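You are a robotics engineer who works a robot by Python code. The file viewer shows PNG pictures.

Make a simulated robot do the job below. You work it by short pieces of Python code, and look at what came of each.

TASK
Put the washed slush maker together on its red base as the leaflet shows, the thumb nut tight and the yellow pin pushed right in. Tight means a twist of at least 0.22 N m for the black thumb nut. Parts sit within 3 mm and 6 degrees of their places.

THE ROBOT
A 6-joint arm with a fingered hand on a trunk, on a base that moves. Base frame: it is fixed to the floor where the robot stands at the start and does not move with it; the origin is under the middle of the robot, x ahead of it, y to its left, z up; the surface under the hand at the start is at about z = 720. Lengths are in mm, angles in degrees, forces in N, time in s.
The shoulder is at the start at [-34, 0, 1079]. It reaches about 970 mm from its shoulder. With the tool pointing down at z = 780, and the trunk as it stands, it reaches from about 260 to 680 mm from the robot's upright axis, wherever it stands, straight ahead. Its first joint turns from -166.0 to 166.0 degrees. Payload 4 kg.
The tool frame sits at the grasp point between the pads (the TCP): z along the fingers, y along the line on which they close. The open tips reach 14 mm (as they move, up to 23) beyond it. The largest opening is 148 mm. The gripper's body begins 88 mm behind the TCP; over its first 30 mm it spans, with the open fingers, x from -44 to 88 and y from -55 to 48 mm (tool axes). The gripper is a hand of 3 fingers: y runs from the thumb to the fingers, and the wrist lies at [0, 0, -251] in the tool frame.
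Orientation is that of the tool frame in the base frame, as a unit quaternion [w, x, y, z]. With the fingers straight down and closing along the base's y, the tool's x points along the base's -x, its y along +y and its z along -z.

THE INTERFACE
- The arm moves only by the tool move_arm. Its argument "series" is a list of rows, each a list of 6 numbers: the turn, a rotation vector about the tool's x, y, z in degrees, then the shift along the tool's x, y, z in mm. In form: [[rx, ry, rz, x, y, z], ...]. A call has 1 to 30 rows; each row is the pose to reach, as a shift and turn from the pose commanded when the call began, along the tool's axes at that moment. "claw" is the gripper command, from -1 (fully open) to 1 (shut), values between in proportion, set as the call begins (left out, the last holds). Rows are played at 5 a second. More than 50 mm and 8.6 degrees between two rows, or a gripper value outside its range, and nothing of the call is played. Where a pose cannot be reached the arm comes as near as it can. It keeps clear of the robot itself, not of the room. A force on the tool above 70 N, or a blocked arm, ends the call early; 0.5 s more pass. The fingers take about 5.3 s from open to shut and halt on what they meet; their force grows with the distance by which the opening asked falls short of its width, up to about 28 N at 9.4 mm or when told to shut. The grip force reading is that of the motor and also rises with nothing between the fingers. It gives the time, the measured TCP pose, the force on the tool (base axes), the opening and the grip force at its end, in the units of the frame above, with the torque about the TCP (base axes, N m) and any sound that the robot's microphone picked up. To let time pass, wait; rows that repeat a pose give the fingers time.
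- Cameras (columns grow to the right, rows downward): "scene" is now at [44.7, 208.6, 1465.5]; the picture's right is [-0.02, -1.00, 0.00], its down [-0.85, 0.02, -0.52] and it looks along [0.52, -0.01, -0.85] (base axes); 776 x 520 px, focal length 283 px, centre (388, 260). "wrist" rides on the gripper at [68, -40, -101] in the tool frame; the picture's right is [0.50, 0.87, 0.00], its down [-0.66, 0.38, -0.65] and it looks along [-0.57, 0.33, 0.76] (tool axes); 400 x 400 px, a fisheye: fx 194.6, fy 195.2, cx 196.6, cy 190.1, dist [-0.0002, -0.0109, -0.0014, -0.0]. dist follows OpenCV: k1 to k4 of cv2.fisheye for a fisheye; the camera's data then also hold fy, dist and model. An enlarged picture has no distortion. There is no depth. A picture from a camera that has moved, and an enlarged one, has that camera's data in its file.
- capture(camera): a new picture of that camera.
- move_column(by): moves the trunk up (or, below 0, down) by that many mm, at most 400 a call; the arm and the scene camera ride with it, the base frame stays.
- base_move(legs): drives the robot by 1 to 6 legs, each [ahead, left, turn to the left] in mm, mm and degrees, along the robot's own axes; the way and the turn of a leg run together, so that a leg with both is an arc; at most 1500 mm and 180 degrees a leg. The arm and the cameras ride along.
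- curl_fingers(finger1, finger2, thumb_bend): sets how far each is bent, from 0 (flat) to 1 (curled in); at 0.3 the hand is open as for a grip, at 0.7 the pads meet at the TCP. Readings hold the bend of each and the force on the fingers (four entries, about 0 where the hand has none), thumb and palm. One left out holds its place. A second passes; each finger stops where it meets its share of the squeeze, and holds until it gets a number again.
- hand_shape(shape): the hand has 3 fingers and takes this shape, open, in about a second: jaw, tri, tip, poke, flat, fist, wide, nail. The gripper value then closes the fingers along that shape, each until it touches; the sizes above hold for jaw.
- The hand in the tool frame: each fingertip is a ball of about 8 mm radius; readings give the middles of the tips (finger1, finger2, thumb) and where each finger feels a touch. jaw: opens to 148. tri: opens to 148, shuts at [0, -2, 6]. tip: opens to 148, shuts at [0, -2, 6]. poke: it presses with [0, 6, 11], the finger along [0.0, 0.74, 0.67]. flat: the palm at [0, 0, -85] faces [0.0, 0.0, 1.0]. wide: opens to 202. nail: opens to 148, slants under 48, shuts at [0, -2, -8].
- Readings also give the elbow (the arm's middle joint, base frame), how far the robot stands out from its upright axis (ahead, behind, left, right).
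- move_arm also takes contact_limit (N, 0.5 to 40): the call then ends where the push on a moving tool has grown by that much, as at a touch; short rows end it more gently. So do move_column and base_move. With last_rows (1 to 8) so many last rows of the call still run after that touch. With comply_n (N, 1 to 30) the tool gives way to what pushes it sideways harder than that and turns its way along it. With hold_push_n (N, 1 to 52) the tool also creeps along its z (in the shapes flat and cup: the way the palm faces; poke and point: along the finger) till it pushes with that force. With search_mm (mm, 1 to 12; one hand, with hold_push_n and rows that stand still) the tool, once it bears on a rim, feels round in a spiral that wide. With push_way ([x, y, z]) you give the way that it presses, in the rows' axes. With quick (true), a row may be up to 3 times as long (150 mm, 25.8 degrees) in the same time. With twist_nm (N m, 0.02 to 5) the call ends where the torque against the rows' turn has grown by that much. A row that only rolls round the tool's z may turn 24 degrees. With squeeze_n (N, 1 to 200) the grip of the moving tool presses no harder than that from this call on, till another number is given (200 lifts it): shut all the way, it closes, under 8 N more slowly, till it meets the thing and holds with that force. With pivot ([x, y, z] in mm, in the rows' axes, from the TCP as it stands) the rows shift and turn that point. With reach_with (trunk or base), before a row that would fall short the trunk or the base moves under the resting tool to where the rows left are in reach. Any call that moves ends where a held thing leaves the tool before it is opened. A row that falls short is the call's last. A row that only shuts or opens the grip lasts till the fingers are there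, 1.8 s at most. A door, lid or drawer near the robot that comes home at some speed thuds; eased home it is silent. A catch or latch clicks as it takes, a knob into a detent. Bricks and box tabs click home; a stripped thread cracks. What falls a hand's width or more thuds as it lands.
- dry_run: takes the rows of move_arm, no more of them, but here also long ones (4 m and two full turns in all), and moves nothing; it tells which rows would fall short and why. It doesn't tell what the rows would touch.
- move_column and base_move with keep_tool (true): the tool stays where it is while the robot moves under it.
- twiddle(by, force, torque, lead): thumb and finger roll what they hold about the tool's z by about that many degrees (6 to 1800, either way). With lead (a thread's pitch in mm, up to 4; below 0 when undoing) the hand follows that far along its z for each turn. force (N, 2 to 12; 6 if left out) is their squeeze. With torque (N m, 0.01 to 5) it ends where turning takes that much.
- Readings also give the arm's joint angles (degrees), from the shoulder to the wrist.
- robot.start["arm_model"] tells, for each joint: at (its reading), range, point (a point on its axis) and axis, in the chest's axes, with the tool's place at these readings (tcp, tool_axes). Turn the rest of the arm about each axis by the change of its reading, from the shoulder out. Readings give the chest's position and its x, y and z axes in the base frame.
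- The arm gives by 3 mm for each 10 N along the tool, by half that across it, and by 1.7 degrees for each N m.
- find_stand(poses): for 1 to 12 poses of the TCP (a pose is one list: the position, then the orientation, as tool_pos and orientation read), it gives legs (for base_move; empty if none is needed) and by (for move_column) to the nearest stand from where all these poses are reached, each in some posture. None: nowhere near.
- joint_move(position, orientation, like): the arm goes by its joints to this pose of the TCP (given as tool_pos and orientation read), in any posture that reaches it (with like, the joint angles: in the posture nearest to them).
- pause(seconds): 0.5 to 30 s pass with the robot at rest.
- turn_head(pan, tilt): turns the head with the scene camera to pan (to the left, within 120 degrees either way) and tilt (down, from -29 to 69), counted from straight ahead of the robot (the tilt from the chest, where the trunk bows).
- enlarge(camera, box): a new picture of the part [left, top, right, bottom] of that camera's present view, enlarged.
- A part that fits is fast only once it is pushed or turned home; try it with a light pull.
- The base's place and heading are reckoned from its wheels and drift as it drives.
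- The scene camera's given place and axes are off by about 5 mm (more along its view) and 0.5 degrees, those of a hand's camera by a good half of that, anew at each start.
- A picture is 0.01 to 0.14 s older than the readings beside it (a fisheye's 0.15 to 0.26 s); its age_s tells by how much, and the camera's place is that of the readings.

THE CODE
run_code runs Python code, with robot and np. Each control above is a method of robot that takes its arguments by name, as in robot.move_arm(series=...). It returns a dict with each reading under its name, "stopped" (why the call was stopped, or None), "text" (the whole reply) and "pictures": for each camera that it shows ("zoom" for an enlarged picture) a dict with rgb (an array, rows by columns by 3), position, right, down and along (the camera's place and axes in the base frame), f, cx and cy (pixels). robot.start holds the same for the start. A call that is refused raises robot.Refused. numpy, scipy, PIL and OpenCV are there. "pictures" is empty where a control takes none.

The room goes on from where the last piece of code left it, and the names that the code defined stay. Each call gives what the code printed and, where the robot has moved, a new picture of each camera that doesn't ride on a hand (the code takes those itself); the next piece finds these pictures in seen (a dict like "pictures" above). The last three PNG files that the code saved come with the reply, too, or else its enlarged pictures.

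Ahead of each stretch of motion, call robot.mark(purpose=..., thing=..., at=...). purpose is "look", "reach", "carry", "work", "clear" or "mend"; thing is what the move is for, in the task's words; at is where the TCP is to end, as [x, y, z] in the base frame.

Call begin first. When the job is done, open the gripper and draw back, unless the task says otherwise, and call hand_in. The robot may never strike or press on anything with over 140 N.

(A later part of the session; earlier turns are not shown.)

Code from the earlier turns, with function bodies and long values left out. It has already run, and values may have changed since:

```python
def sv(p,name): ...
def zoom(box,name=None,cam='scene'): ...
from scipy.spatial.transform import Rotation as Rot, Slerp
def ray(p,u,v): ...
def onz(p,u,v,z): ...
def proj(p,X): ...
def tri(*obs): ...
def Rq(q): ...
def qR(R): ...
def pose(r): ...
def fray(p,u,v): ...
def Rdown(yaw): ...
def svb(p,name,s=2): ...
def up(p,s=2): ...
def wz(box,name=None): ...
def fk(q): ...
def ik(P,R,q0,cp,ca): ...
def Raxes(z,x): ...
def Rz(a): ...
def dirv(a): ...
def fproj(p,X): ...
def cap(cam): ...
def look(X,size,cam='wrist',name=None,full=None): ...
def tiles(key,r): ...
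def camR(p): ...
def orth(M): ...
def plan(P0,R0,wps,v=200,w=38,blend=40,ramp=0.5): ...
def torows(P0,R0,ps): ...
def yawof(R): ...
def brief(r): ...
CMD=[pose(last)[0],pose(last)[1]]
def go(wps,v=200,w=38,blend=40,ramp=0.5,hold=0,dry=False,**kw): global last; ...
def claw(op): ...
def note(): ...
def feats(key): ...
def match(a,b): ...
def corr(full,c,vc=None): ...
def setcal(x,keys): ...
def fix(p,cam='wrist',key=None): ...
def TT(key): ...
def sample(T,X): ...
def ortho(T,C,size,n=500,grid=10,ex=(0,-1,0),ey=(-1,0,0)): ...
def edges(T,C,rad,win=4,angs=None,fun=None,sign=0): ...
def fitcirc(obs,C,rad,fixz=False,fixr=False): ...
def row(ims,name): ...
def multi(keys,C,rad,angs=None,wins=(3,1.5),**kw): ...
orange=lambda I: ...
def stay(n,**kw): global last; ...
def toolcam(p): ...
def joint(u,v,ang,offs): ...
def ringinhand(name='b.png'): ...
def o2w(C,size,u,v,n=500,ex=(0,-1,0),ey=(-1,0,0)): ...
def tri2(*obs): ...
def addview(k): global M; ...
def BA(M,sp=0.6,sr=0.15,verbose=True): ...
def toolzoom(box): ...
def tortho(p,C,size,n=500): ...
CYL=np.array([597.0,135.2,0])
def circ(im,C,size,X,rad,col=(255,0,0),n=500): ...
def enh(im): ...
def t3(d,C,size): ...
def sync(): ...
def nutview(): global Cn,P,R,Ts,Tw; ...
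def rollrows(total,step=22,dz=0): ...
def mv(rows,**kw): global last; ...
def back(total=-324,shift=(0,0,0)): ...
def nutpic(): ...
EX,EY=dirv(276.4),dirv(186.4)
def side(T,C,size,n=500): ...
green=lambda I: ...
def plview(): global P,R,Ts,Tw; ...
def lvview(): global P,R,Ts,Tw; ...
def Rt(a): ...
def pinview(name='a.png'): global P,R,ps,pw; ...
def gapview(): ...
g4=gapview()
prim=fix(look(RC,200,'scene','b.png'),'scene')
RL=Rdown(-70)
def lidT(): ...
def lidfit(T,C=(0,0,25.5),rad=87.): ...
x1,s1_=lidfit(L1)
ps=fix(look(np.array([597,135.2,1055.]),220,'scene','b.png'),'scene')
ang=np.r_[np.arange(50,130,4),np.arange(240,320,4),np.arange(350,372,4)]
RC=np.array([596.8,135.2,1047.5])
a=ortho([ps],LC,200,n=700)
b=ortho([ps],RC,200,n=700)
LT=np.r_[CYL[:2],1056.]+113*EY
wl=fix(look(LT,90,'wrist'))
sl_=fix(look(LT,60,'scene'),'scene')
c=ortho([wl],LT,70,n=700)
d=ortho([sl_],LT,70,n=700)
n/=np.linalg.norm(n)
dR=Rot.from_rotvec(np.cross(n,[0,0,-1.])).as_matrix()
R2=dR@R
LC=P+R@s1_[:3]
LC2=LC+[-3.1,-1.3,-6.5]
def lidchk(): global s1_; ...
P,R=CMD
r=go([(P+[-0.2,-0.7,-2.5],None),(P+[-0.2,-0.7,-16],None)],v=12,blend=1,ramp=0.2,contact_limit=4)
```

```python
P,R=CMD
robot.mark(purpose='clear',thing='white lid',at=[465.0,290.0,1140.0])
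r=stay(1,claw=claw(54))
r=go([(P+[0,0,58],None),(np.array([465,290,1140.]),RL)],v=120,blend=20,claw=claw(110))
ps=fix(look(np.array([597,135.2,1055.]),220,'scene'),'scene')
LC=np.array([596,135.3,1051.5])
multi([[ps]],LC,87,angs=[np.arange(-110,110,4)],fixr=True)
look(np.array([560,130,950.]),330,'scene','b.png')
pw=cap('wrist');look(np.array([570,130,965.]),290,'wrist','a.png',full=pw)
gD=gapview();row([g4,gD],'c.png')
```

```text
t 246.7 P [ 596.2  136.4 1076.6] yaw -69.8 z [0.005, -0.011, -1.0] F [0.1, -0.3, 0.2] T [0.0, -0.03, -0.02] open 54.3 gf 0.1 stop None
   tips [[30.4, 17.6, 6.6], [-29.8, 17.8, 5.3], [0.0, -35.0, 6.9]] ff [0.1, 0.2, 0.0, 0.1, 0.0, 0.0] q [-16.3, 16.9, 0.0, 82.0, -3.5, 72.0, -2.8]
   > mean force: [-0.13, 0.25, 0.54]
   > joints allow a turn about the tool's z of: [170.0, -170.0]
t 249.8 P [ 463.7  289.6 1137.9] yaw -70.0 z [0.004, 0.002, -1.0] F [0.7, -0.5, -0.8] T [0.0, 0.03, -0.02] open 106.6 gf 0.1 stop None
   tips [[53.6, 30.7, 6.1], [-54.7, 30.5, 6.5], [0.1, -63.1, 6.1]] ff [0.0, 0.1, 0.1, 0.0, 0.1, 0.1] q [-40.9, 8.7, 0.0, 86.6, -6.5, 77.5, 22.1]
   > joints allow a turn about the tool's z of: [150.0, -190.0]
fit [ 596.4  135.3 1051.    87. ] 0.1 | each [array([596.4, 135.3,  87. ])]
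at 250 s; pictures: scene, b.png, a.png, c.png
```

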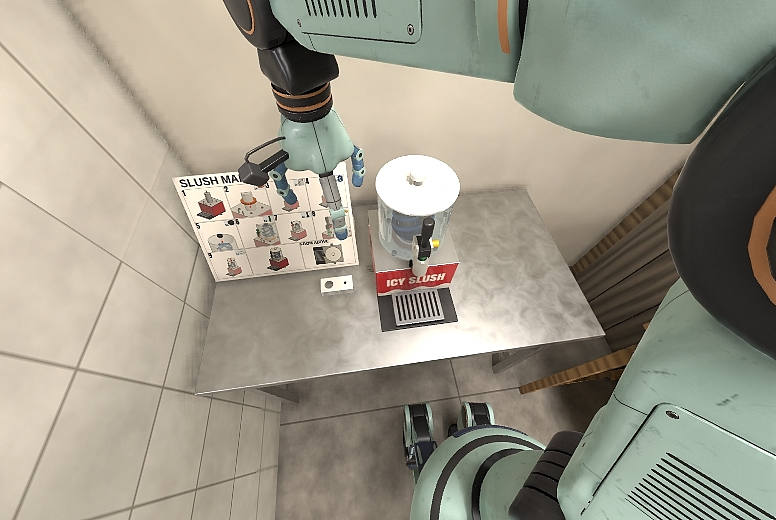

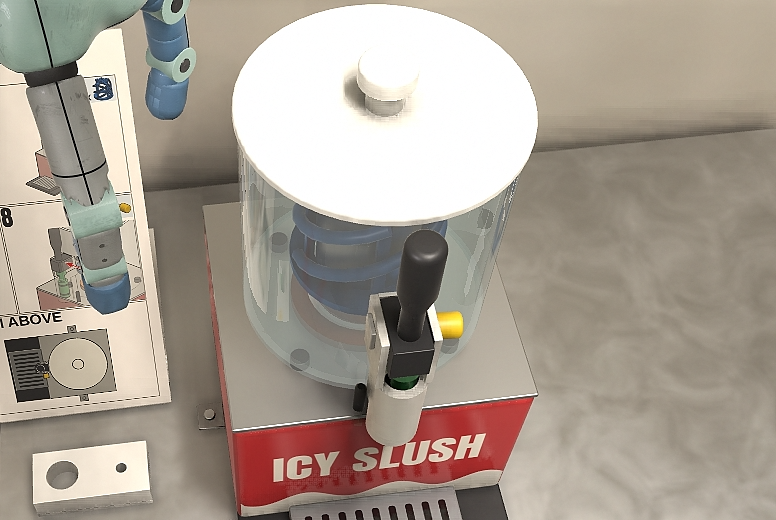

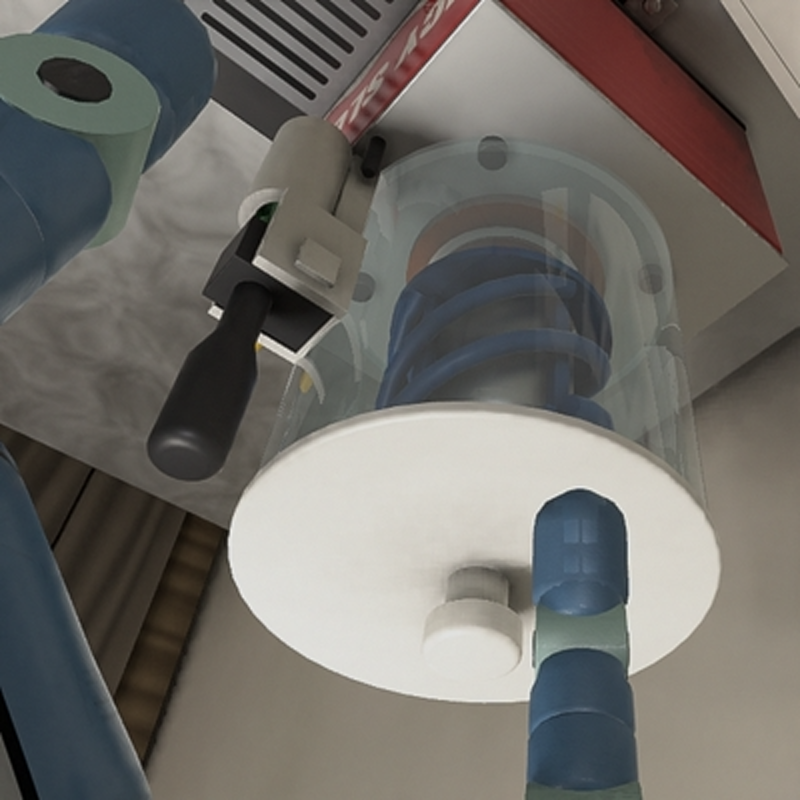

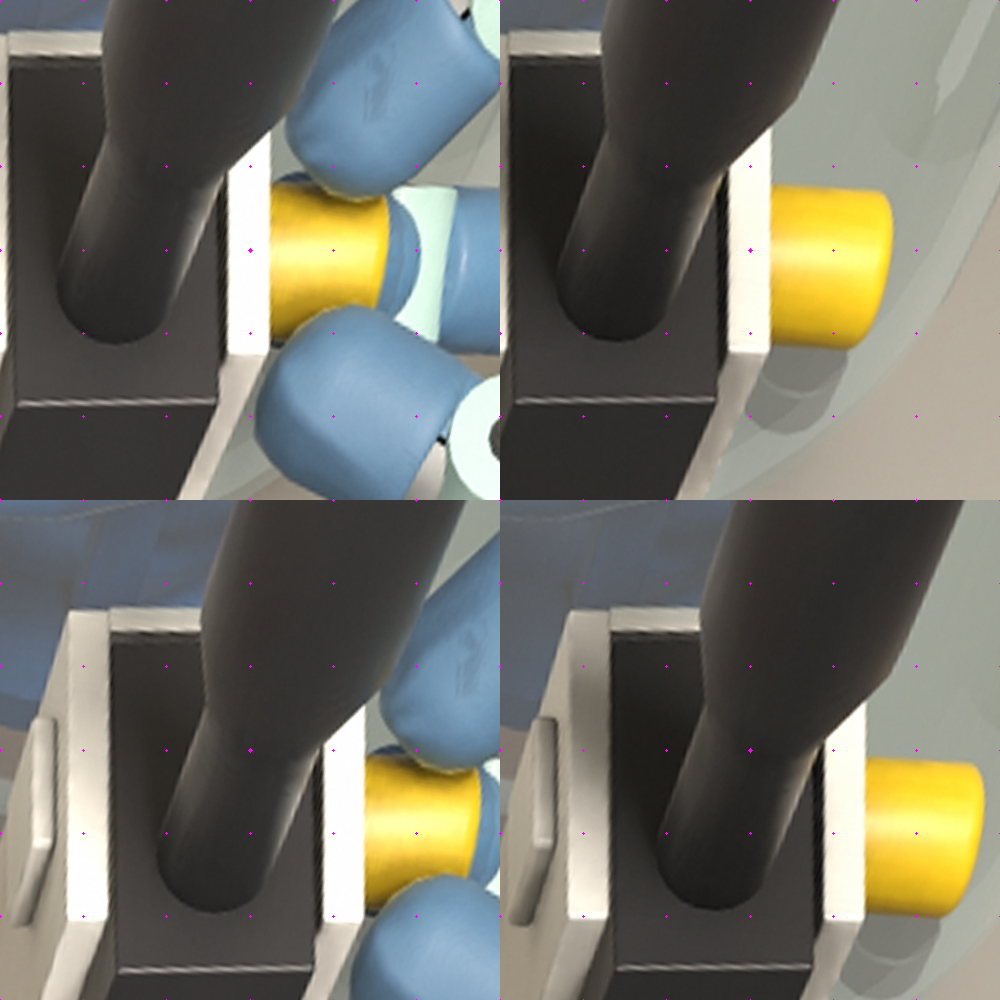

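Request:
hand_in()

```text
Handed in.
```

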